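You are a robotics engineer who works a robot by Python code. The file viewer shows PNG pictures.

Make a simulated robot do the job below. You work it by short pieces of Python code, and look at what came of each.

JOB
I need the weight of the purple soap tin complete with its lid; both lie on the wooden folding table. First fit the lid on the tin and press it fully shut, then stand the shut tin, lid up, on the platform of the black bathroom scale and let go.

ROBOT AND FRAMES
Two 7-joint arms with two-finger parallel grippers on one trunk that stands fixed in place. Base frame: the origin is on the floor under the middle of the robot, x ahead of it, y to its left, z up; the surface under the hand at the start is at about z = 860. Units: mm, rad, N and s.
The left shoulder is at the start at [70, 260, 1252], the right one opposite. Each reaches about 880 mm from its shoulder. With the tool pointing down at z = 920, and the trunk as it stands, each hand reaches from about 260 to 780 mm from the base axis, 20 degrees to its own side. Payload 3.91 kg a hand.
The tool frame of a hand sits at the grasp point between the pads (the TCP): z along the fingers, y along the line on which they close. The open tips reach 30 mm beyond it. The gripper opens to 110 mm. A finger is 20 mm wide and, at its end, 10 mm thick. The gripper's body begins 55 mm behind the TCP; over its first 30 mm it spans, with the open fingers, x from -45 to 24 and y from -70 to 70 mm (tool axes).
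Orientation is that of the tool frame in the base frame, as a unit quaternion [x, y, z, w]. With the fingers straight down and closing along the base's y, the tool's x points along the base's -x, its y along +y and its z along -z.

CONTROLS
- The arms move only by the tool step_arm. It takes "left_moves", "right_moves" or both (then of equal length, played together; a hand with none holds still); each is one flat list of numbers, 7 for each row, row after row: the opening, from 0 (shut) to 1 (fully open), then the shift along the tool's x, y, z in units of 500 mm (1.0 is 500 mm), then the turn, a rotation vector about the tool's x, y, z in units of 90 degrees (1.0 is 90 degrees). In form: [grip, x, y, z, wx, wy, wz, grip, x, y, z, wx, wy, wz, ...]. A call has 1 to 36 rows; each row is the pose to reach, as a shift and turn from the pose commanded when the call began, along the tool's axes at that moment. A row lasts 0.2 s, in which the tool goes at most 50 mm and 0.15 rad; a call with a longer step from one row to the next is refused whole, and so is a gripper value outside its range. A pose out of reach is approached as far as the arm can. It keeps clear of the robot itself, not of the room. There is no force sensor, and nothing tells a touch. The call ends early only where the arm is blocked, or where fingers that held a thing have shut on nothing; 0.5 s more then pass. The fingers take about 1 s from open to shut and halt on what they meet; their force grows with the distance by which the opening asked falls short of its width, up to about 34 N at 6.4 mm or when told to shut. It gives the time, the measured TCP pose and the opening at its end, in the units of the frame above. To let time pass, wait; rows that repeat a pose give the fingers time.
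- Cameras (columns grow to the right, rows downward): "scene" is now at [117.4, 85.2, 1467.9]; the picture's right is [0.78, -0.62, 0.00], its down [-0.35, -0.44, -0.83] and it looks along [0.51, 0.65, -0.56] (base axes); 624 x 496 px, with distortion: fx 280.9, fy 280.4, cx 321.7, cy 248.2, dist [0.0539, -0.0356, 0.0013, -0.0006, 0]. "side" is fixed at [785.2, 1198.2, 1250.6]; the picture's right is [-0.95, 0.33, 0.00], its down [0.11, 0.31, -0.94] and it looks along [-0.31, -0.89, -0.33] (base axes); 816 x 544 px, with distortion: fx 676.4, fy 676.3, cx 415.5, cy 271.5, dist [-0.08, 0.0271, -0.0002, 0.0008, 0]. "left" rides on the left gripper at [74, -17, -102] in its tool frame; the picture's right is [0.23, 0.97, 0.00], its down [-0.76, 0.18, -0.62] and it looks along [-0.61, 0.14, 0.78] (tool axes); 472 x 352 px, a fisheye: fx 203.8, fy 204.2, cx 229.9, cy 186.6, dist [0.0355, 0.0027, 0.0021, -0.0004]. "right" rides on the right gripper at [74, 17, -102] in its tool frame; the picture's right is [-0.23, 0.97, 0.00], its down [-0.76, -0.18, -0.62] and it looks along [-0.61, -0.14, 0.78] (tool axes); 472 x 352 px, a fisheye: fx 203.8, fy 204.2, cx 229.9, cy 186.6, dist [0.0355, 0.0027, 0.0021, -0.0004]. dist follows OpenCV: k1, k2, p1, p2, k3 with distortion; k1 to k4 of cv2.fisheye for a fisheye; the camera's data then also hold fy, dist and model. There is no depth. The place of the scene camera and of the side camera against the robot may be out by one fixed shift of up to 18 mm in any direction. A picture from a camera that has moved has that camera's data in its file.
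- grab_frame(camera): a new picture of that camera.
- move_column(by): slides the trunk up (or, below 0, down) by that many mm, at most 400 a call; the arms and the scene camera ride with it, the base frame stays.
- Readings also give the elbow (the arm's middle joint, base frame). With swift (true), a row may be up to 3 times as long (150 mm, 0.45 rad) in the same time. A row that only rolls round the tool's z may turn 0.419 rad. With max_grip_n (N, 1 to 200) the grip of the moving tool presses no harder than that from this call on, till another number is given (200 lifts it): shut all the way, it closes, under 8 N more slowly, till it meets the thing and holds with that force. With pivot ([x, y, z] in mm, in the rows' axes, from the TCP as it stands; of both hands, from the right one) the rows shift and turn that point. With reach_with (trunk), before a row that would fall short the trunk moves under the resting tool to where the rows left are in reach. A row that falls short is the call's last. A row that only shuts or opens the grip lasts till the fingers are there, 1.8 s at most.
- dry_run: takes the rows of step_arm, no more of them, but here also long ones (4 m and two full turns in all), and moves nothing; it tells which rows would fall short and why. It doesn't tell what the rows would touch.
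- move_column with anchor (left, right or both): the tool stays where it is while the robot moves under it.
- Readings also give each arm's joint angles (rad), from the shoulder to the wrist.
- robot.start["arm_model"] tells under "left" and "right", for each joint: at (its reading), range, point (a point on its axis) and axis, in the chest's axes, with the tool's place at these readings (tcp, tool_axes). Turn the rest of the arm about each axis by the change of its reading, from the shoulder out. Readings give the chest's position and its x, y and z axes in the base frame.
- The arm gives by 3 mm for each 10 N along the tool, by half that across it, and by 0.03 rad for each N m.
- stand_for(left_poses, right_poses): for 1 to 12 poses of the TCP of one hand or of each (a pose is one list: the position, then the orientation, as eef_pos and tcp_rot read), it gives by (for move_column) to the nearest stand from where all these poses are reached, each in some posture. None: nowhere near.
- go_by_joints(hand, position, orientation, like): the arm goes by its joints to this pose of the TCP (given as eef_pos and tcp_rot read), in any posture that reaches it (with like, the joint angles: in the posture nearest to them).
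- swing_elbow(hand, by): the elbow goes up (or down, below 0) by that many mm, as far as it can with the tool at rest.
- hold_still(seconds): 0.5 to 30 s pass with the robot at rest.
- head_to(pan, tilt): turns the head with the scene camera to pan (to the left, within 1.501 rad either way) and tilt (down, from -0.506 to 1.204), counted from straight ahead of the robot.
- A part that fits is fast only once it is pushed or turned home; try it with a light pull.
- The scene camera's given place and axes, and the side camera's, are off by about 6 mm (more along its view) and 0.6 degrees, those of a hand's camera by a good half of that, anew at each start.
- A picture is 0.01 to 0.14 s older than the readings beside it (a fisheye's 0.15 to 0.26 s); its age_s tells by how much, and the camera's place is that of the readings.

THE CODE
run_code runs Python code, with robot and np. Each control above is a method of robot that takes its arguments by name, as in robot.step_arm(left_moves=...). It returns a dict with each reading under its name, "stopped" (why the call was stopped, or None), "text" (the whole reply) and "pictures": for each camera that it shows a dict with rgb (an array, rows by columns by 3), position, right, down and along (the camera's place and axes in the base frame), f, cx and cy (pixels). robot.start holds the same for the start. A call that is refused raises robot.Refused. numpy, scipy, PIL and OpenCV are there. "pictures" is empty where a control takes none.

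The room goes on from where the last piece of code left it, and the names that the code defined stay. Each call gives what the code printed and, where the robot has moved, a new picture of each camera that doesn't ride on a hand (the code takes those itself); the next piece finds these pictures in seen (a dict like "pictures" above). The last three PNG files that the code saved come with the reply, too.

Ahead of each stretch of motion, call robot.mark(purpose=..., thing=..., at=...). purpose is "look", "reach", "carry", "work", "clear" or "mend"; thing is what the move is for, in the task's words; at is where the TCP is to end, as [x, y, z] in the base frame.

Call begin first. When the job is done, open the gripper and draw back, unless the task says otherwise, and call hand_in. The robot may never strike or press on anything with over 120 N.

Request:
begin()

```text
The code runs in /workdir/runs/start0.
time: 0.0
left_eef_pos: [440.8, 455.6, 1195.8]
left_tcp_rot: [-0.001, 1.0, 0.0, 0.0]
left_finger_gap: 109.9
left_joint angles: [-0.401, 2.34, 0.449, 1.892, -1.237, 0.627, 2.334]
left_elbow: [203.1, 522.7, 1492.5]
right_eef_pos: [519.5, 91.2, 1117.4]
right_tcp_rot: [-0.001, 1.0, 0.0, 0.001]
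right_finger_gap: 110.2
right_joint angles: [2.203, -0.337, -2.206, 1.281, -0.871, 0.799, -2.998]
right_elbow: [361.6, -109.3, 1444.1]
trunk travel left (down, up): [-762.0, 178.0]
chest position: [-0.1, -0.1, 1252.4]
chest axes: [[1.0, 0.0004, -0.0002], [-0.0004, 1.0, -0.0003], [0.0002, 0.0003, 1.0]]
head pan, tilt: [0.901, 0.597]
at 0 s; pictures: scene, side
```

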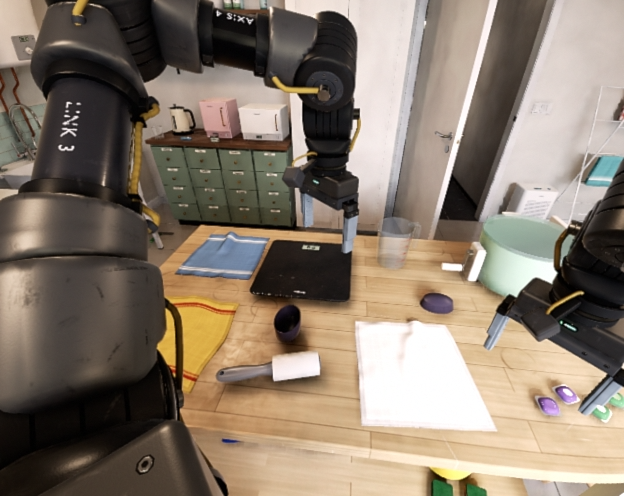

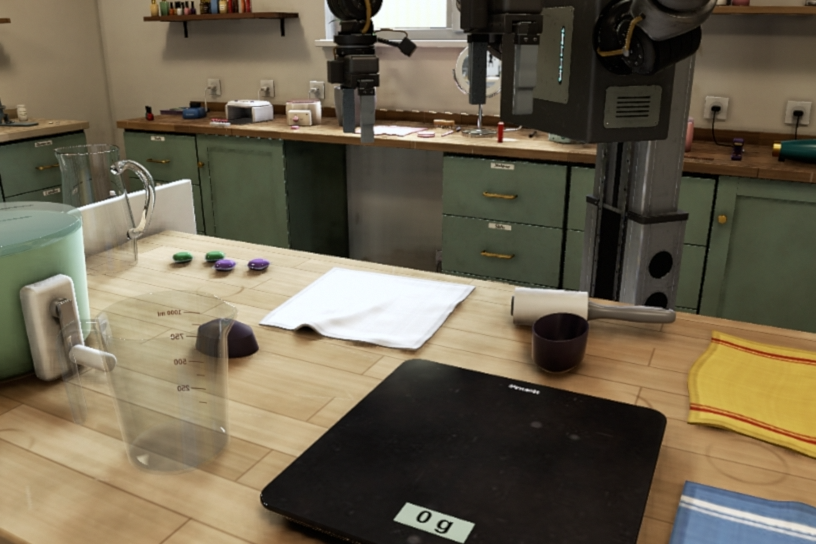

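```python
import cv2, numpy as np
from PIL import Image
print(robot.start.keys())
P={}
for c in ['scene','side','left','right']:
    r=robot.grab_frame(camera=c)
    p=r['pictures'][c]; P[c]=p
    print(c,{k:(v if k!='rgb' else v.shape) for k,v in p.items()})
    Image.fromarray(p['rgb']).save(f'{c}0.png')
print(robot.start['arm_model'])
def crop(p,x0,y0,x1,y1,s,name):
    im=p['rgb'][y0:y1,x0:x1]
    im=cv2.resize(im,None,fx=s,fy=s,interpolation=cv2.INTER_CUBIC)
    Image.fromarray(im).save(name)
crop(P['scene'],230,220,480,400,4,'a.png')
crop(P['left'],0,0,472,352,2,'b.png')
crop(P['right'],0,0,472,352,2,'c.png')
```

```text
dict_keys(['stopped', 'text', 'time', 'left_eef_pos', 'left_tcp_rot', 'left_finger_gap', 'left_joint angles', 'left_elbow', 'right_eef_pos', 'right_tcp_rot', 'right_finger_gap', 'right_joint angles', 'right_elbow', 'trunk travel left (down, up)', 'chest position', 'chest axes', 'head pan, tilt', 'pictures', 'arm_model'])
scene {'position': array([ 117.4,   85.2, 1467.9]), 'right': array([ 0.7839, -0.6209,  0.    ]), 'down': array([-0.3492, -0.4409, -0.8268]), 'along': array([ 0.5134,  0.6482, -0.5624]), 'f': 280.9, 'cx': 321.7, 'cy': 248.2, 'fy': 280.4, 'dist': array([ 0.0539, -0.0356,  0.0013, -0.0006,  0.    ]), 'model': 'radial', 'age_s': 0.136, 'rgb': (496, 624, 3)}
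side {'position': array([ 785.2, 1198.2, 1250.6]), 'right': array([-0.9457,  0.3251,  0.    ]), 'down': array([ 0.1079,  0.3138, -0.9433]), 'along': array([-0.3067, -0.8921, -0.3318]), 'f': 676.4, 'cx': 415.5, 'cy': 271.5, 'fy': 676.3, 'dist': array([-0.08  ,  0.0271, -0.0002,  0.0008,  0.    ]), 'model': 'radial', 'age_s': 0.132, 'rgb': (544, 816, 3)}
left {'position': array([ 367. ,  437.8, 1298.1]), 'right': array([-2.292e-01,  9.734e-01,  7.000e-04]), 'down': array([0.7618, 0.1789, 0.6226]), 'along': array([ 0.6058,  0.1433, -0.7826]), 'f': 203.8, 'cx': 229.9, 'cy': 186.6, 'fy': 204.2, 'dist': array([ 0.0355,  0.0027,  0.0021, -0.0004]), 'model': 'fisheye', 'age_s': 0.205, 'rgb': (352, 472, 3)}
right {'position': array([ 445.7,  109.8, 1218.9]), 'right': array([ 2.265e-01,  9.740e-01, -5.000e-04]), 'down': array([ 0.7613, -0.1767,  0.6239]), 'along': array([ 0.6076, -0.1417, -0.7816]), 'f': 203.8, 'cx': 229.9, 'cy': 186.6, 'fy': 204.2, 'dist': array([ 0.0355,  0.0027,  0.0021, -0.0004]), 'model': 'fisheye', 'age_s': 0.205, 'rgb': (352, 472, 3)}
{'left': {'at': [-0.40143, 2.34014, 0.44907, 1.89264, -1.23831, 0.6271, 2.33351], 'range': [[-1.15192, 2.96706], [-0.40143, 2.56563], [-2.56563, 2.56563], [0.03491, 2.51327], [-1.46608, 1.46608], [-2.00713, 2.00713], [-3.00197, 3.00197]], 'point': [[69.8, 187.5, 0.1], [69.8, 259.8, 0.2], [100.6, 341.3, 72.9], [202.1, 522.2, 240.5], [408.9, 421.2, 197.4], [440.3, 454.1, 134.7], [440.3, 454.2, 79.7]], 'axis': [[0.0, -1.0, -0.0003], [0.9205, 0.0001, -0.3907], [-0.2718, -0.7182, -0.6406], [0.1468, 0.6269, -0.7651], [-0.5586, -0.5859, -0.5872], [-0.7237, 0.6901, -0.0001], [-0.0003, -0.0003, 1.0]], 'slides': [False, False, False, False, False, False, False], 'tcp': [440.4, 454.2, -55.3], 'tool_axes': [[-1.0, -0.0011, -0.0003], [-0.0011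, 1.0, 0.0003], [0.0003, 0.0003, -1.0]]}, 'right': {'at': [2.2033, -0.33755, -2.2054, 1.28037, -0.87057, 0.79884, -2.99848], 'range': [[-1.15192, 2.96706], [-0.40143, 2.56563], [-2.56563, 2.56563], [0.03491, 2.51327], [-1.46608, 1.46608], [-2.00713, 2.00713], [-3.00197, 3.00197]], 'point': [[69.8, -188.1, 0.0], [69.8, -260.5, 0.0], [156.2, -222.9, 63.4], [361.9, -111.6, 191.5], [464.0, 82.4, 109.5], [519.0, 90.4, 55.4], [519.0, 90.4, 0.4]], 'axis': [[0.0, -1.0, -0.0003], [0.5914, 0.0002, -0.8064], [0.7609, 0.3311, 0.5581], [-0.6346, 0.5592, 0.5335], [0.6902, 0.0996, 0.7167], [-0.1431, 0.9897, 0.0003], [0.0001, 0.0003, -1.0]], 'slides': [False, False, False, False, False, False, False], 'tcp': [519.0, 90.5, -134.6], 'tool_axes': [[-1.0, -0.0005, -0.0001], [-0.0005, 1.0, 0.0003], [0.0001, 0.0003, -1.0]]}}
at 0 s; pictures: a.png, b.png, c.png
```

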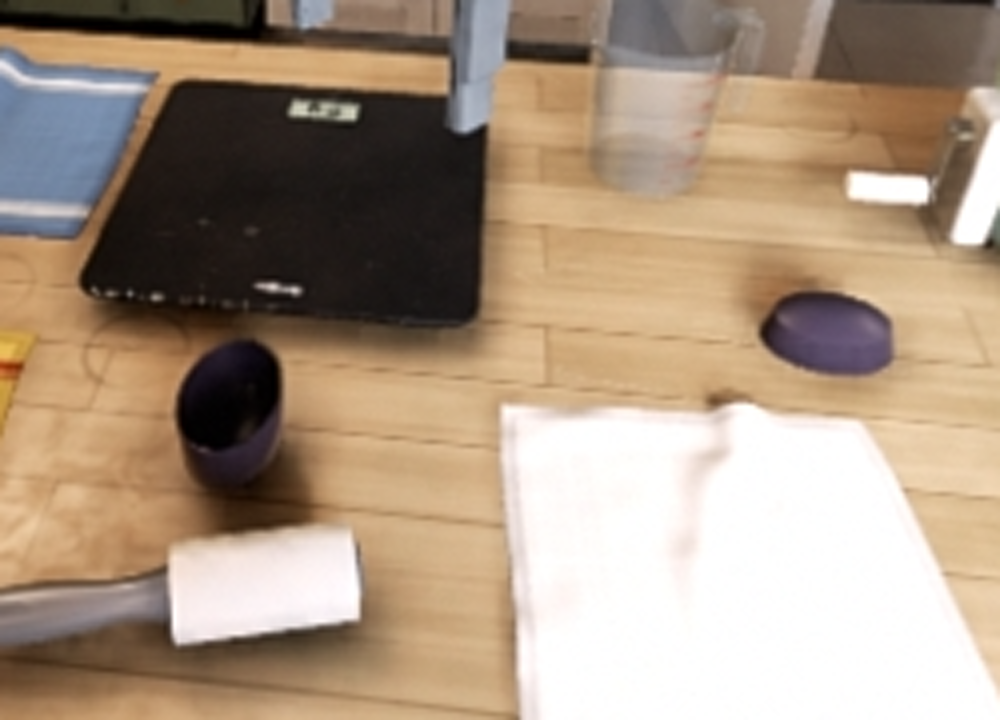

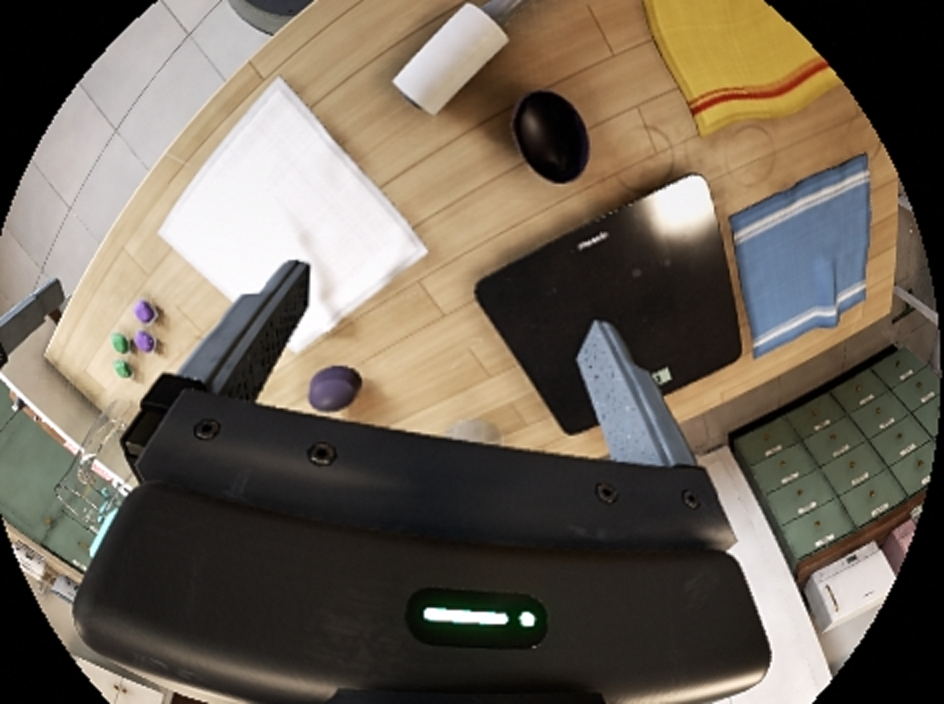

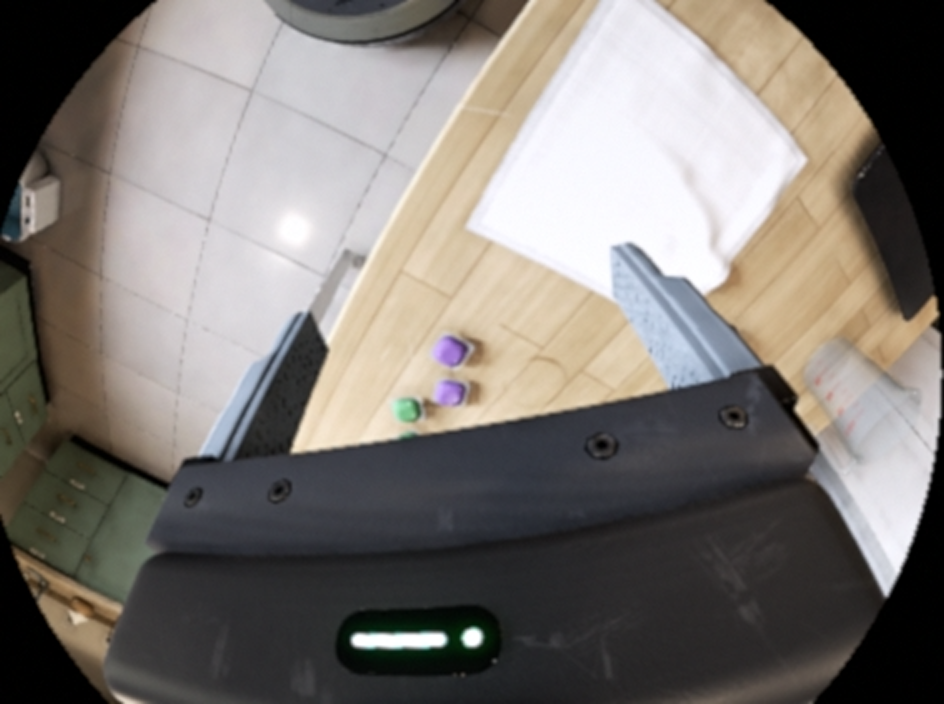

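```python
from scipy.spatial.transform import Rotation as Rot
from scipy.optimize import least_squares
def Kmat(p): return np.array([[p['f'],0,p['cx']],[0,p['fy'],p['cy']],[0,0,1.]])
def Rc(p):
    R=np.array([p['right'],p['down'],p['along']],float)
    u,s,vt=np.linalg.svd(R); return u@vt
def proj(p,X):
    X=np.atleast_2d(np.array(X,float)); Xc=(X-p['position'])@Rc(p).T
    if p['model']=='fisheye':
        r=np.hypot(Xc[:,0],Xc[:,1]); th=np.arctan2(r,Xc[:,2]); k=p['dist']
        td=th*(1+k[0]*th**2+k[1]*th**4+k[2]*th**6+k[3]*th**8)
        s=td/np.maximum(r,1e-9)
        return np.c_[p['f']*Xc[:,0]*s+p['cx'],p['fy']*Xc[:,1]*s+p['cy']]
    uv,_=cv2.projectPoints(Xc,np.zeros(3),np.zeros(3),Kmat(p),np.array(p['dist'],float))
    return uv[:,0]
def ray(p,uv):
    uv=np.atleast_2d(np.array(uv,float)).reshape(-1,1,2)
    if p['model']=='fisheye':
        x=(uv[:,0,0]-p['cx'])/p['f']; y=(uv[:,0,1]-p['cy'])/p['fy']; td=np.hypot(x,y); th=td.copy(); k=p['dist']
        for i in range(30): th=td/(1+k[0]*th**2+k[1]*th**4+k[2]*th**6+k[3]*th**8)
        d=np.c_[np.sin(th)*x/np.maximum(td,1e-9),np.sin(th)*y/np.maximum(td,1e-9),np.cos(th)]
    else:
        n=cv2.undistortPoints(uv,Kmat(p),np.array(p['dist'],float))[:,0]
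        d=np.c_[n,np.ones(len(n))]; d/=np.linalg.norm(d,axis=1)[:,None]
    return d@Rc(p)
def onz(p,uv,z):
    d=ray(p,uv); t=(z-p['position'][2])/d[:,2]; return p['position']+d*t[:,None]
def tri(obs):
    A=np.zeros((3,3));b=np.zeros(3)
    for p,uv in obs:
        d=ray(p,uv)[0]; M=np.eye(3)-np.outer(d,d); A+=M;b+=M@p['position']
    X=np.linalg.solve(A,b)
    return X,[np.round(proj(p,X)[0]-uv,1) for p,uv in obs]
def cropim(p,x0,y0,x1,y1,s,gamma=1.0):
    im=p['rgb'][y0:y1,x0:x1]
    if gamma!=1: im=(255*(im/255.)**gamma).astype(np.uint8)
    return cv2.resize(im,None,fx=s,fy=s,interpolation=cv2.INTER_CUBIC)
def grid(p,x0,y0,x1,y1,s,gamma=1.0,step=10,curves=[]):
    im=cropim(p,x0,y0,x1,y1,s,gamma).copy()
    for x in range((x0//step+1)*step,x1,step):
        X=int((x-x0+.5)*s); cv2.line(im,(X,0),(X,8),(0,255,0),1); cv2.putText(im,str(x),(X-12,20),0,0.35,(0,255,0),1)
    for y in range((y0//step+1)*step,y1,step):
        Y=int((y-y0+.5)*s); cv2.line(im,(0,Y),(8,Y),(0,255,0),1); cv2.putText(im,str(y),(10,Y+4),0,0.35,(0,255,0),1)
    for C,col in curves:
        uv=proj(p,C); q=(uv-[x0,y0]+.5)*s
        for a in q: cv2.circle(im,(int(round(a[0])),int(round(a[1]))),1,col,-1)
    return im
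def save(im,n): Image.fromarray(im).save(n)
save(np.hstack([grid(P['side'],520,300,600,385,7,.6),grid(P['side'],188,295,268,380,7,.6)]),'a.png')
save(np.hstack([grid(P['scene'],263,298,313,348,11,.6),grid(P['scene'],412,278,462,328,11,.6)]),'b.png')
save(np.hstack([grid(P['left'],245,38,305,98,9,.6),grid(P['left'],138,165,198,225,9,.6)]),'c.png')
print(onz(P['scene'],[[288,332],[436,305]],860),onz(P['side'],[[559,360],[227,348]],860),onz(P['left'],[[275,68],[167,194]],880))
```

```text
[[355.36085217 530.06956732 860.        ]
 [751.47140674 343.57574948 860.        ]] [[361.903219   528.51446794 860.        ]
 [759.63957279 355.7306944  860.        ]] [[383.71058927 532.33898967 880.        ]
 [756.23262005 350.05866626 880.        ]]
at 0 s; pictures: a.png, b.png, c.png
```

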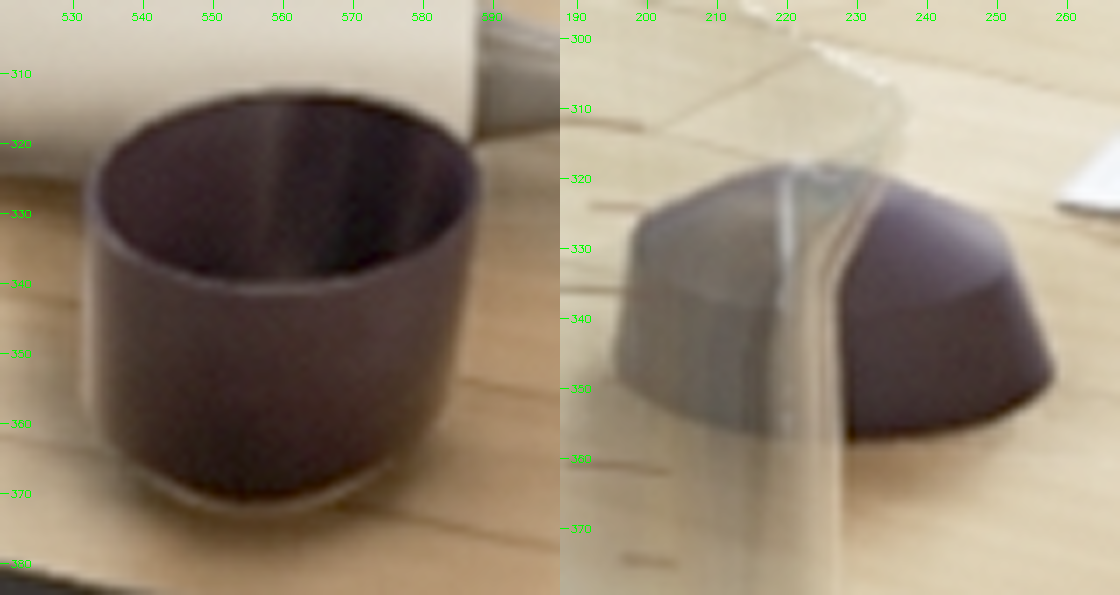

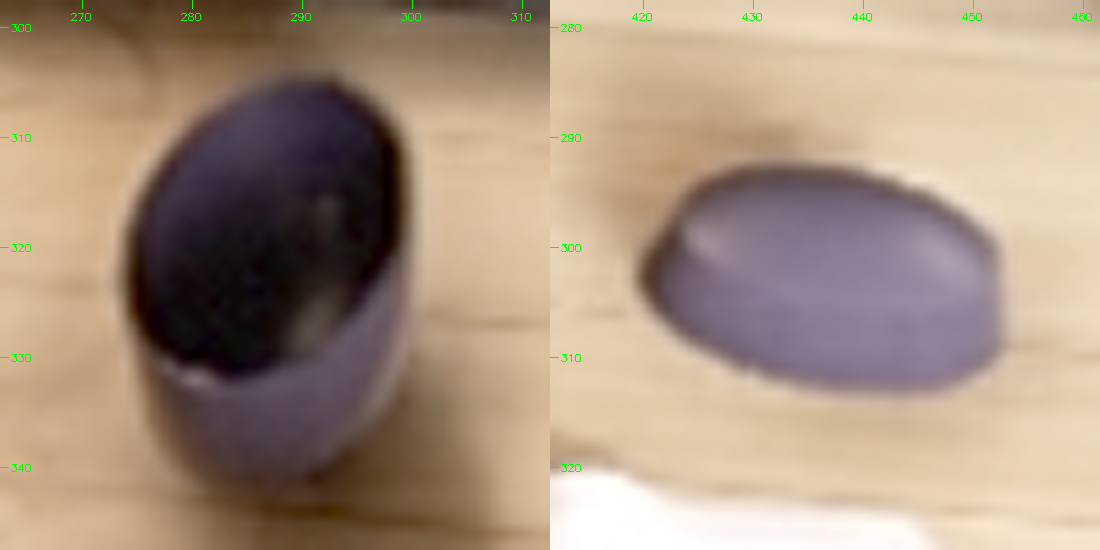

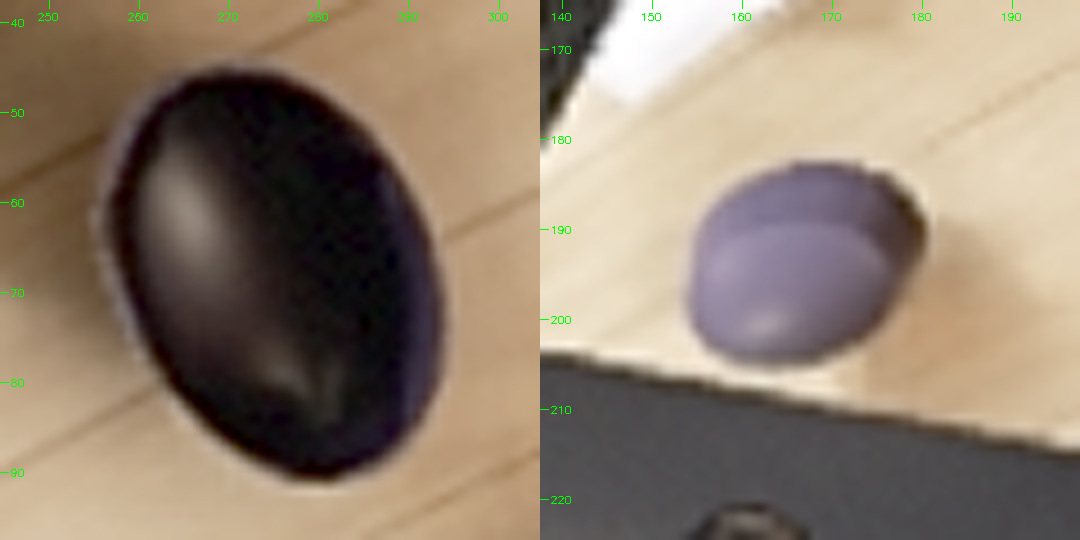

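```python
save(grid(P['side'],150,230,500,400,4,1,20),'a.png')
save(grid(P['scene'],335,300,624,450,4,1,20),'b.png')
save(np.vstack([grid(P['left'],50,25,290,205,5,1,20),grid(P['right'],180,0,420,220,5,1,20)]),'c.png')
```

```text
at 0 s; pictures: a.png, b.png, c.png
```

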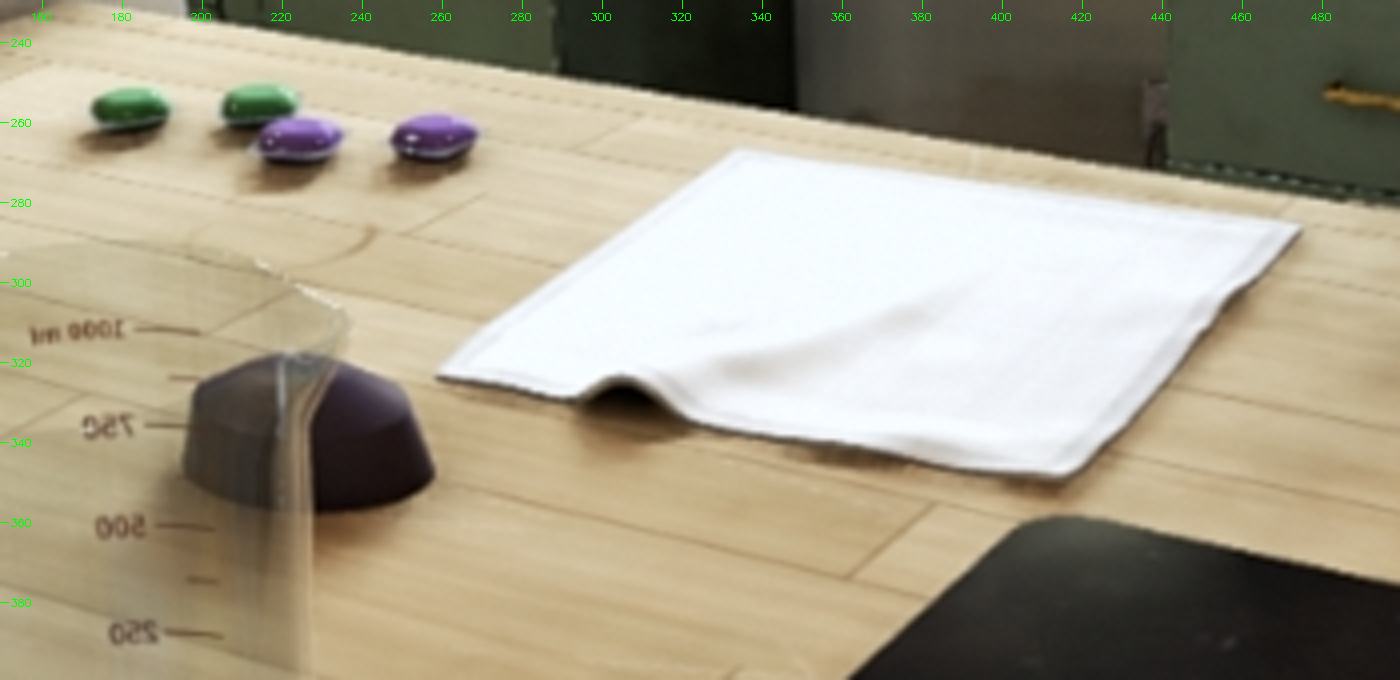

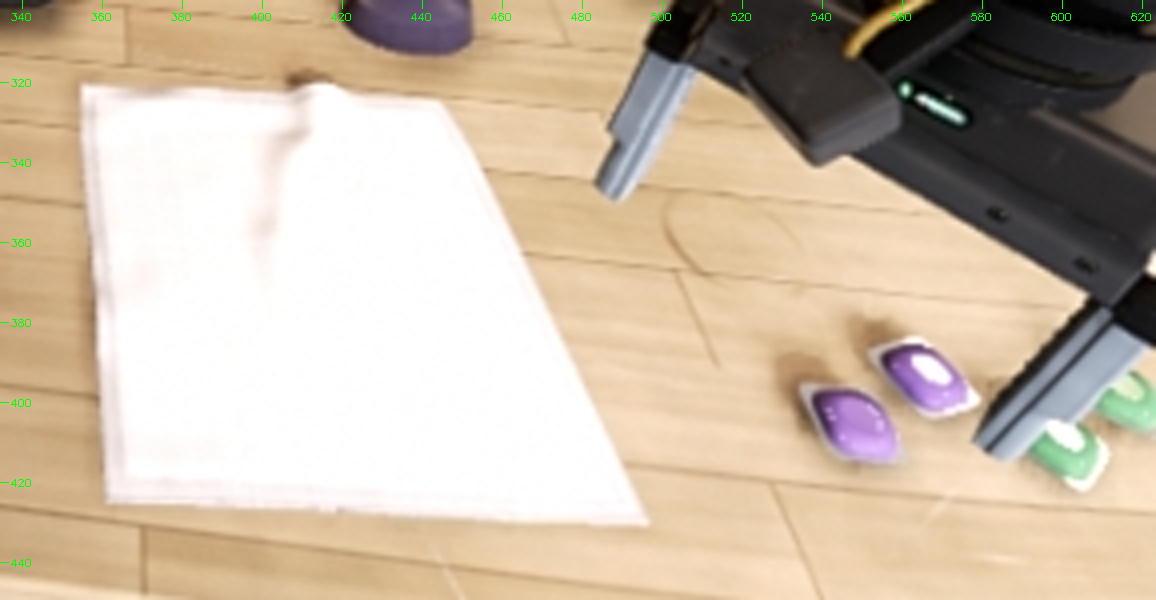

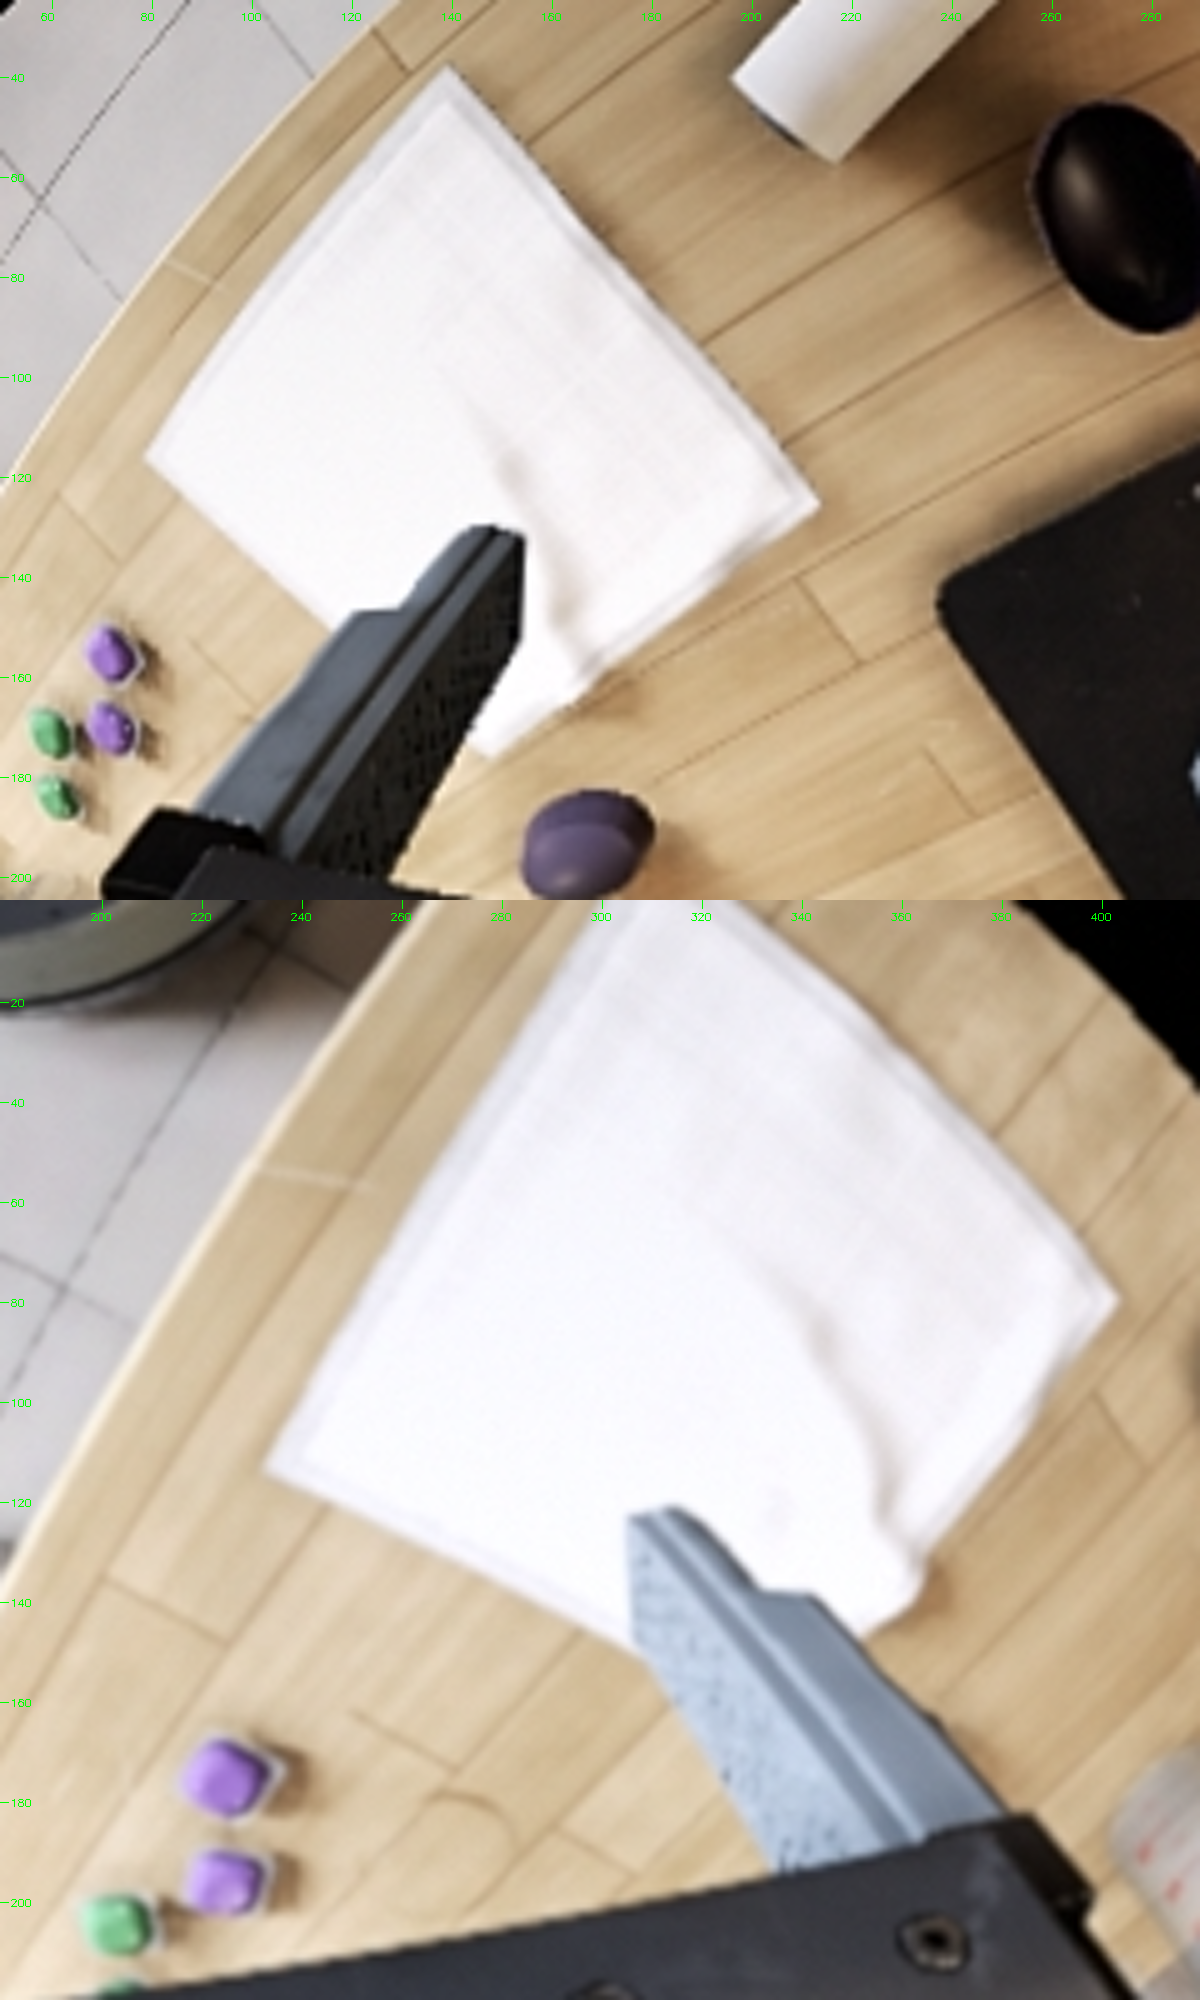

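```python
save(grid(P['side'],380,270,816,544,3,.8,20),'a.png')
save(grid(P['scene'],150,220,370,400,5,.8,20),'b.png')
save(grid(P['left'],220,0,450,225,5,.8,20),'c.png')
```

```text
at 0 s; pictures: a.png, b.png, c.png
```

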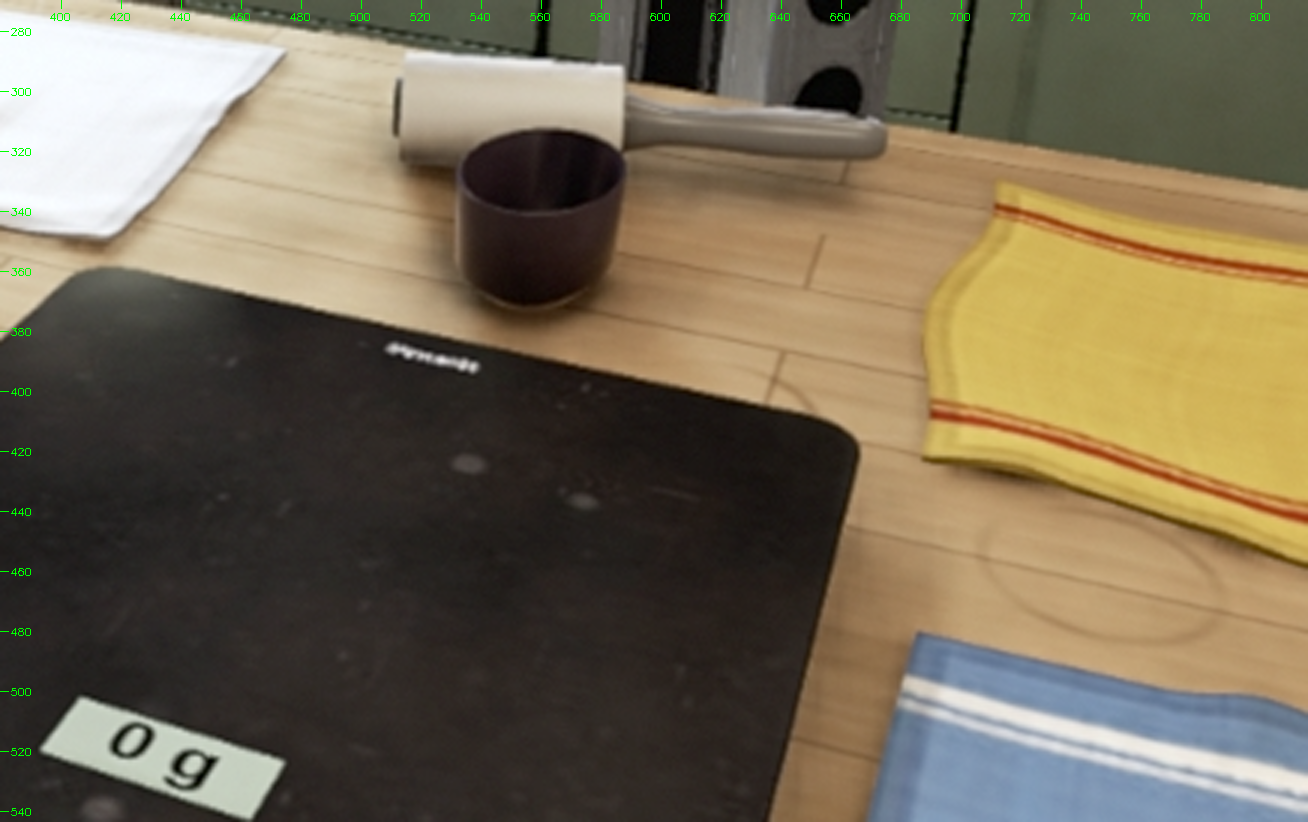

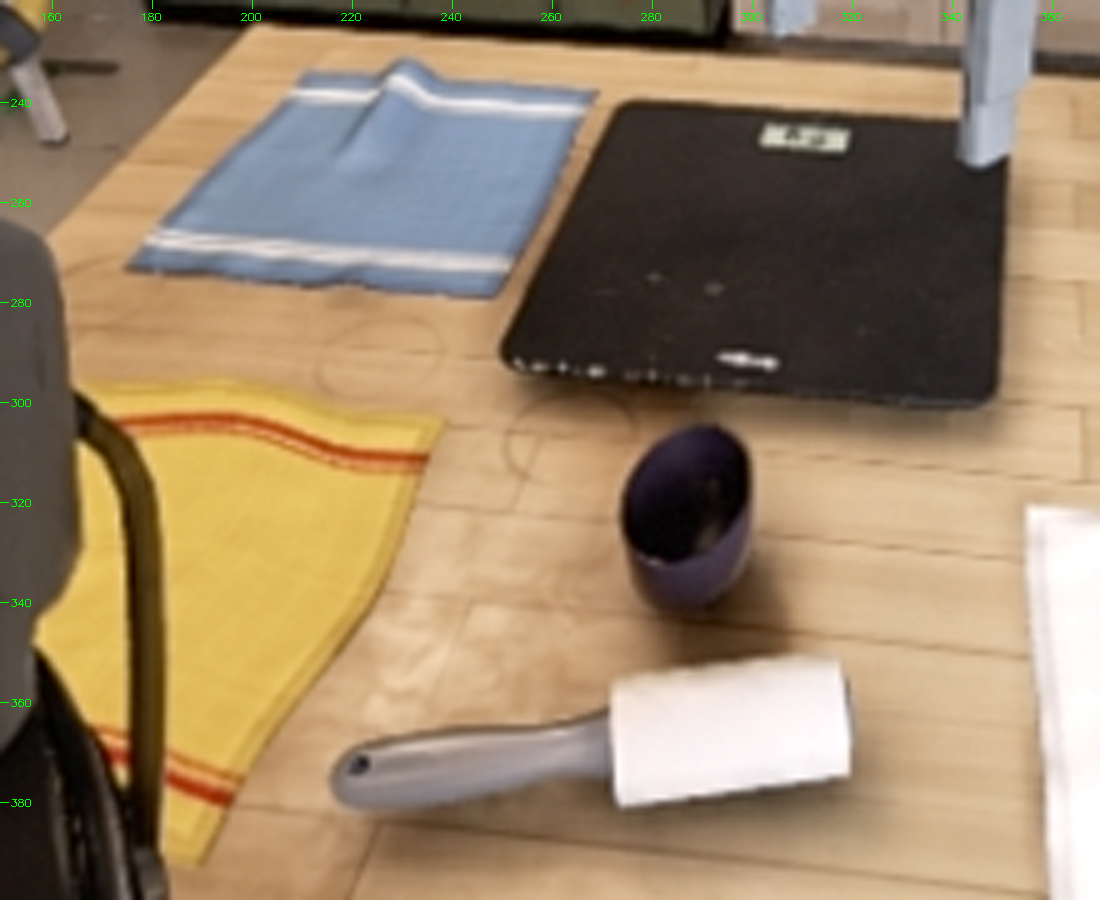

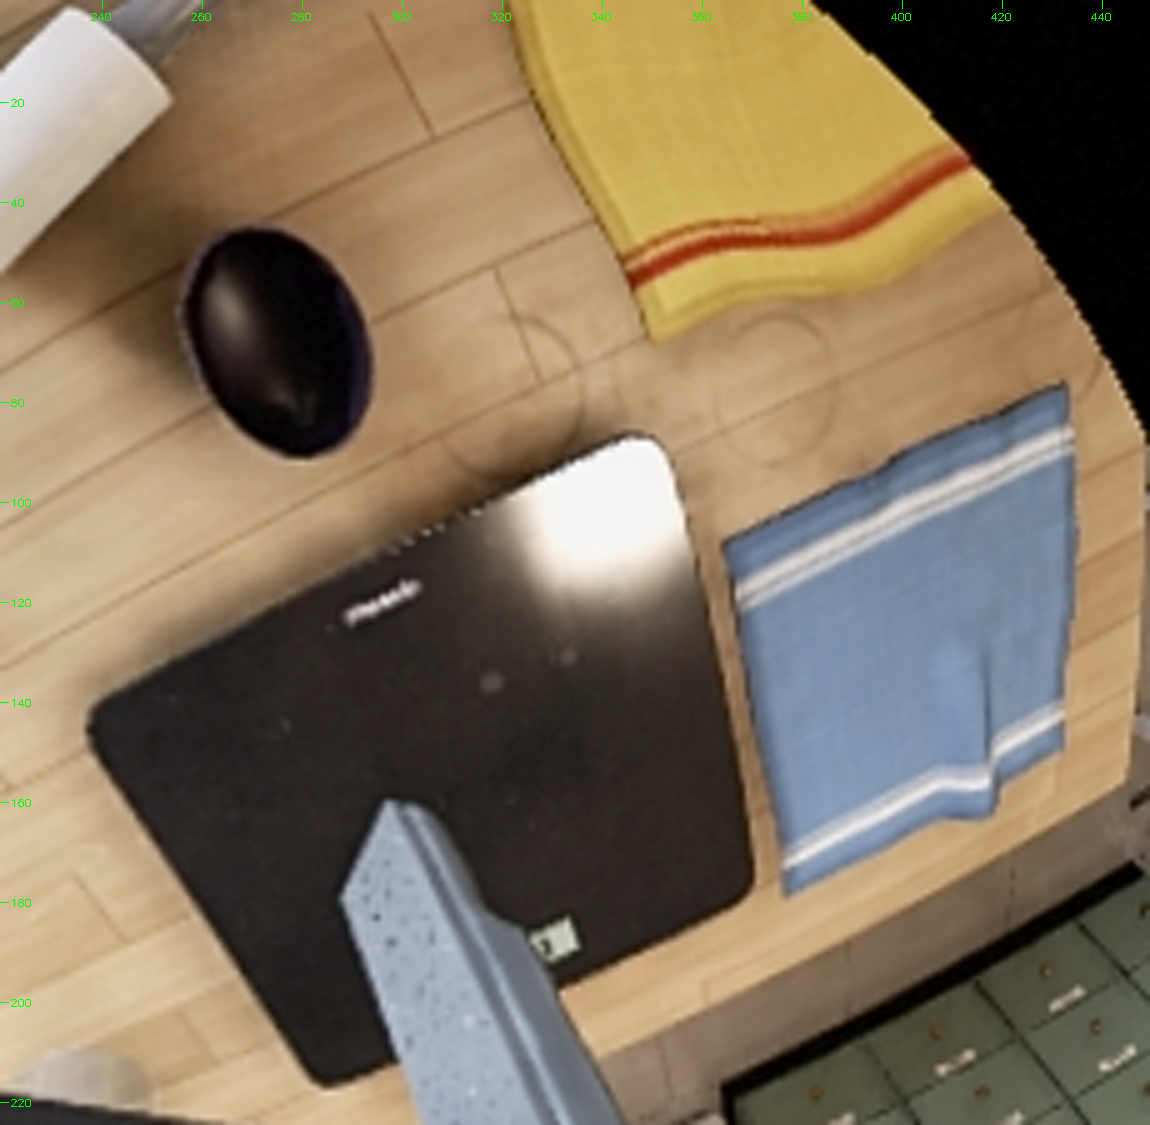

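```python
def g(x0,y0,s,yo=0): return lambda X,Y:np.array([x0+X/s-.5,y0+(Y-yo)/s-.5])
sd1=g(150,230,4); sc1=g(335,300,4); l1=g(50,25,5); r1=g(180,0,5,900)
sd2=g(380,270,3); sc2=g(150,220,5); l2=g(220,0,5)
LM={
'A':dict(side=sd1(1302,227),scene=sc1(106,502),left=l1(446,63)),
'B':dict(side=sd1(1070,474),scene=sc1(82,86),left=l1(822,504),right=r1(1122,1299)),
'C':dict(side=sd1(436,376),scene=sc1(442,101),left=l1(492,760)),
'D':dict(side=sd1(737,150),scene=sc1(650,524),left=l1(144,457),right=r1(262,1470)),
'p1':dict(side=sd1(435,135),scene=sc1(853,422),left=l1(112,654),right=r1(226,1776)),
'p2':dict(side=sd1(300,139),scene=sc1(924,378),left=l1(111,728),right=r1(224,1881)),
'J1':dict(side=sd1(935,505),left=l1(800,580),right=r1(1097,1390)),
'J2':dict(side=sd1(848,578),left=l1(860,663),right=r1(1147,1470)),
'Y':dict(side=sd2(923,459),scene=sc2(445,418),left=l2(655,343)),
'Y2':dict(side=sd2(1000,182),scene=sc2(200,866)),
'Bl':dict(side=sd2(918,632),scene=sc2(497,297),left=l2(723,543)),
'Bl2':dict(scene=sc2(600,90),left=l2(786,898)),
'Bl3':dict(scene=sc2(126,268),left=l2(1066,382)),
's1':dict(side=sd2(468,463),scene=sc2(714,288),left=l2(491,682)),
's2':dict(side=sd2(583,501),scene=sc2(655,277),left=l2(568,657)),
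'logo':dict(side=sd2(433,357),scene=sc2(748,360),left=l2(382,602)),
'd1':dict(side=sd2(286,762),scene=sc2(760,147),left=l2(570,918)),
'd2':dict(side=sd2(251,820),scene=sc2(764,123),left=l2(580,949)),
'J3':dict(side=sd2(806,288),left=l2(434,137)),
'J4':dict(side=sd2(784,351),left=l2(496,268)),
}
for k,o in LM.items():
    X,e=tri([(P[c],uv) for c,uv in o.items()]); print(k,X.round(1),dict(zip(o,[list(x) for x in e])))
def adj(p,v):
    q=dict(p); R=Rot.from_rotvec(v[3:6]).as_matrix(); M=Rc(p)@R.T
    q['position']=p['position']+v[:3]; q['right'],q['down'],q['along']=M; return q
cams=['scene','side','left','right']; keys=list(LM)
X0=np.array([tri([(P[c],uv) for c,uv in LM[k].items()])[0] for k in keys])
def res(x):
    v=x[:24].reshape(4,6); sh=x[24:27]; X=x[27:].reshape(-1,3); r=[]
    Q={c:adj(P[c],v[i]) for i,c in enumerate(cams)}
    for k,Xk in zip(keys,X):
        for c,uv in LM[k].items(): r+=list((proj(Q[c],Xk)[0]-uv)/0.5)
    for i in (0,1): r+=list((v[i,:3]-sh)/4)+list(v[i,3:]/0.007)
    for i in (2,3): r+=list(v[i,:3]/2)+list(v[i,3:]/0.004)
    r+=list(sh/8)
    return np.array(r)
s=least_squares(res,np.r_[np.zeros(27),X0.ravel()],loss='soft_l1',x_scale='jac')
v=s.x[:24].reshape(4,6); print(v.round(4),s.x[24:27],s.cost)
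Q={c:adj(P[c],v[i]) for i,c in enumerate(cams)}
XL=dict(zip(keys,s.x[27:].reshape(-1,3)))
for k in keys: print(k,XL[k].round(1),[list((proj(Q[c],XL[k])[0]-uv).round(1)) for c,uv in LM[k].items()])
```

```text
A [359.5 250.1 857.4] {'side': [np.float64(-1.9), np.float64(2.0)], 'scene': [np.float64(4.1), np.float64(-4.1)], 'left': [np.float64(1.3), np.float64(-6.4)]}
B [529.1 444.8 865.3] {'side': [np.float64(-3.6), np.float64(-0.0)], 'scene': [np.float64(2.5), np.float64(-2.3)], 'left': [np.float64(2.2), np.float64(-4.0)], 'right': [np.float64(-0.3), np.float64(-1.7)]}
C [712.6 289.1 861. ] {'side': [np.float64(-1.6), np.float64(-0.0)], 'scene': [np.float64(0.7), np.float64(-2.1)], 'left': [np.float64(0.0), np.float64(-2.9)]}
D [559.5  84.2 859.3] {'side': [np.float64(-2.4), np.float64(1.8)], 'scene': [np.float64(-0.3), np.float64(-6.1)], 'left': [np.float64(-1.0), np.float64(-4.0)], 'right': [np.float64(-1.4), np.float64(-0.8)]}
p1 [684.6  41.  866.5] {'side': [np.float64(-1.7), np.float64(1.7)], 'scene': [np.float64(-1.0), np.float64(-4.7)], 'left': [np.float64(-1.4), np.float64(-2.7)], 'right': [np.float64(-0.8), np.float64(-0.3)]}
p2 [741.5  25.5 866.2] {'side': [np.float64(-1.3), np.float64(1.6)], 'scene': [np.float64(-1.0), np.float64(-4.5)], 'left': [np.float64(-1.2), np.float64(-2.3)], 'right': [np.float64(-0.9), np.float64(-0.4)]}
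J1 [574.  441.1 861.9] {'side': [np.float64(-3.8), np.float64(-1.7)], 'left': [np.float64(1.3), np.float64(-2.4)], 'right': [np.float64(0.3), np.float64(0.6)]}
J2 [612.6 478.6 861.6] {'side': [np.float64(-3.8), np.float64(-2.2)], 'left': [np.float64(1.5), np.float64(-2.1)], 'right': [np.float64(-0.1), np.float64(0.4)]}
Y [309.6 707.  858.4] {'side': [np.float64(-1.1), np.float64(2.4)], 'scene': [np.float64(4.4), np.float64(-0.5)], 'left': [np.float64(4.3), np.float64(-4.1)]}
Y2 [105.1 522.7 861.4] {'side': [np.float64(2.9), np.float64(-0.7)], 'scene': [np.float64(1.9), np.float64(0.3)]}
Bl [381.6 788.4 859.6] {'side': [np.float64(-3.5), np.float64(2.2)], 'scene': [np.float64(3.5), np.float64(-0.3)], 'left': [np.float64(4.4), np.float64(-3.4)]}
Bl2 [ 580.8 1011.9  828.2] {'scene': [np.float64(2.4), np.float64(1.0)], 'left': [np.float64(3.0), np.float64(-0.4)]}
Bl3 [ 199.1 1015.6  822.1] {'scene': [np.float64(2.0), np.float64(2.0)], 'left': [np.float64(3.1), np.float64(0.5)]}
s1 [484.2 683.7 883.1] {'side': [np.float64(-2.8), np.float64(0.2)], 'scene': [np.float64(3.3), np.float64(-0.5)], 'left': [np.float64(4.2), np.float64(-3.7)]}
s2 [460.5 716.8 882.7] {'side': [np.float64(-3.2), np.float64(0.7)], 'scene': [np.float64(3.3), np.float64(-0.4)], 'left': [np.float64(4.4), np.float64(-3.6)]}
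logo [463.  616.1 883.5] {'side': [np.float64(-3.2), np.float64(0.3)], 'scene': [np.float64(3.2), np.float64(-0.9)], 'left': [np.float64(4.1), np.float64(-4.4)]}
d1 [599.6 797.9 882.5] {'side': [np.float64(-2.7), np.float64(-0.6)], 'scene': [np.float64(2.8), np.float64(-0.3)], 'left': [np.float64(3.5), np.float64(-2.7)]}
d2 [617.6 817.1 884.6] {'side': [np.float64(-2.6), np.float64(-1.0)], 'scene': [np.float64(2.9), np.float64(0.1)], 'left': [np.float64(3.8), np.float64(-2.2)]}
J3 [272.8 578.1 858.9] {'side': [np.float64(-7.1), np.float64(1.3)], 'left': [np.float64(3.4), np.float64(-2.4)]}
J4 [315.4 621.  859.8] {'side': [np.float64(-7.3), np.float64(1.2)], 'left': [np.float64(3.2), np.float64(-2.2)]}
[[ 1.77527e+01  3.09390e+00 -8.50410e+00 -2.70000e-03 -1.50000e-03
  -6.00000e-04]
 [ 1.14446e+01  5.08100e-01 -3.13390e+00  3.60000e-03  2.90000e-03
   9.00000e-04]
 [-6.73730e+00  2.28550e+00  2.49130e+00 -1.00000e-04  1.70000e-03
  -1.50000e-03]
 [ 2.24110e+00 -2.67490e+00 -1.70600e+00 -5.50000e-03 -1.30000e-03
  -1.60000e-03]] [12.91707728  1.57643988 -4.91297171] 18.044769962072444
A [365.5 248.9 854. ] [[np.float64(0.4), np.float64(0.0)], [np.float64(0.7), np.float64(-0.1)], [np.float64(0.1), np.float64(0.0)]]
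B [535.3 444.2 858.5] [[np.float64(-0.7), np.float64(-0.1)], [np.float64(-0.3), np.float64(-0.2)], [np.float64(0.1), np.float64(-0.1)], [np.float64(-0.1), np.float64(-0.7)]]
C [721.6 287.3 853.3] [[np.float64(-0.3), np.float64(-0.2)], [np.float64(-0.3), np.float64(0.1)], [np.float64(0.0), np.float64(-0.3)]]
D [565.5  80.6 853.6] [[np.float64(-0.2), np.float64(0.1)], [np.float64(-0.4), np.float64(-0.2)], [np.float64(-0.4), np.float64(-0.2)], [np.float64(-0.4), np.float64(0.1)]]
p1 [692.3  36.9 860.2] [[np.float64(0.1), np.float64(0.1)], [np.float64(-0.0), np.float64(0.2)], [np.float64(-0.3), np.float64(0.2)], [np.float64(0.2), np.float64(0.1)]]
p2 [750.   21.4 859.5] [[np.float64(0.1), np.float64(0.1)], [np.float64(0.3), np.float64(-0.0)], [np.float64(-0.0), np.float64(0.2)], [np.float64(0.2), np.float64(-0.2)]]
J1 [579.1 440.9 852.4] [[np.float64(0.2), np.float64(0.0)], [np.float64(-0.1), np.float64(-0.0)], [np.float64(-0.1), np.float64(0.5)]]
J2 [618.4 479.4 852.1] [[np.float64(0.1), np.float64(-0.0)], [np.float64(0.1), np.float64(-0.0)], [np.float64(-0.2), np.float64(0.3)]]
Y [316.2 705.7 855.4] [[np.float64(0.3), np.float64(-0.1)], [np.float64(0.5), np.float64(0.2)], [np.float64(-0.3), np.float64(0.3)]]
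Y2 [121.  523.6 857.2] [[np.float64(-0.1), np.float64(0.0)], [np.float64(-0.1), np.float64(-0.0)]]
Bl [387.2 788.3 856.2] [[np.float64(-0.2), np.float64(0.0)], [np.float64(-0.4), np.float64(0.1)], [np.float64(0.4), np.float64(-0.1)]]
Bl2 [565.4 965.2 860.3] [[np.float64(-0.2), np.float64(-0.1)], [np.float64(-0.2), np.float64(0.0)]]
Bl3 [210.1 962.8 859.5] [[np.float64(-0.0), np.float64(-0.0)], [np.float64(-0.0), np.float64(-0.0)]]
s1 [491.2 684.2 877.8] [[np.float64(0.0), np.float64(-0.0)], [np.float64(0.2), np.float64(0.1)], [np.float64(0.1), np.float64(0.1)]]
s2 [467.  717.2 878. ] [[np.float64(-0.0), np.float64(-0.0)], [np.float64(0.0), np.float64(0.1)], [np.float64(0.1), np.float64(0.0)]]
logo [469.6 616.5 878.3] [[np.float64(-0.2), np.float64(-0.0)], [np.float64(-0.1), np.float64(0.1)], [np.float64(0.2), np.float64(-0.1)]]
d1 [607.9 799.5 877.1] [[np.float64(0.1), np.float64(0.0)], [np.float64(0.3), np.float64(-0.3)], [np.float64(-0.1), np.float64(-0.1)]]
d2 [626.1 818.7 878.8] [[np.float64(0.1), np.float64(0.0)], [np.float64(0.5), np.float64(0.2)], [np.float64(0.1), np.float64(0.1)]]
J3 [271.6 577.8 854. ] [[np.float64(-0.0), np.float64(0.0)], [np.float64(0.1), np.float64(-0.0)]]
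J4 [314.7 621.2 854.7] [[np.float64(0.0), np.float64(-0.0)], [np.float64(-0.0), np.float64(0.0)]]
at 0 s; pictures: none, as the robot has not moved
```

```python
S=robot.start
def pose(r,h): return np.array(r[h+'_eef_pos'],float),Rot.from_quat(r[h+'_tcp_rot'])
def tipc(r,h):
    p,R=pose(r,h); gp=r[h+'_finger_gap']/2; out=[]
    for sg in (1,-1):
        c=[[10,gp,30],[10,gp+10,30],[-10,gp+10,30],[-10,gp,30],[10,gp,30]]
        for a,b in zip(c[:-1],c[1:]): out+=list(np.linspace(a,b,8)*[1,sg,1])
        for x in (10,-10): out+=list(np.linspace([x,gp,30],[x,gp,-30],15)*[1,sg,1])
    return p+R.apply(np.array(out))
tl,tr=tipc(S,'left'),tipc(S,'right')
def both(c,x0,y0,x1,y1,s,C):
    return np.hstack([grid(P[c],x0,y0,x1,y1,s,.7,10,[(C,(255,0,0))]),grid(Q[c],x0,y0,x1,y1,s,.7,10,[(C,(255,0,0))])])
save(np.vstack([both('scene',290,190,370,260,7,tl),both('scene',470,300,550,360,7,tr),both('scene',544,370,624,425,7,tr)]),'a.png')
save(np.vstack([both('side',320,85,400,155,7,tr),both('side',450,30,530,130,7,tl)]),'b.png')
save(np.vstack([both('left',90,110,190,210,6,tl),both('left',270,140,370,240,6,tl)]),'c.png')
print(proj(P['side'],tl[[0,70]]))
```

```text
[[515.65896853 115.4997729 ]
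 [472.43537042 105.37096454]]
at 0 s; pictures: a.png, b.png, c.png
```

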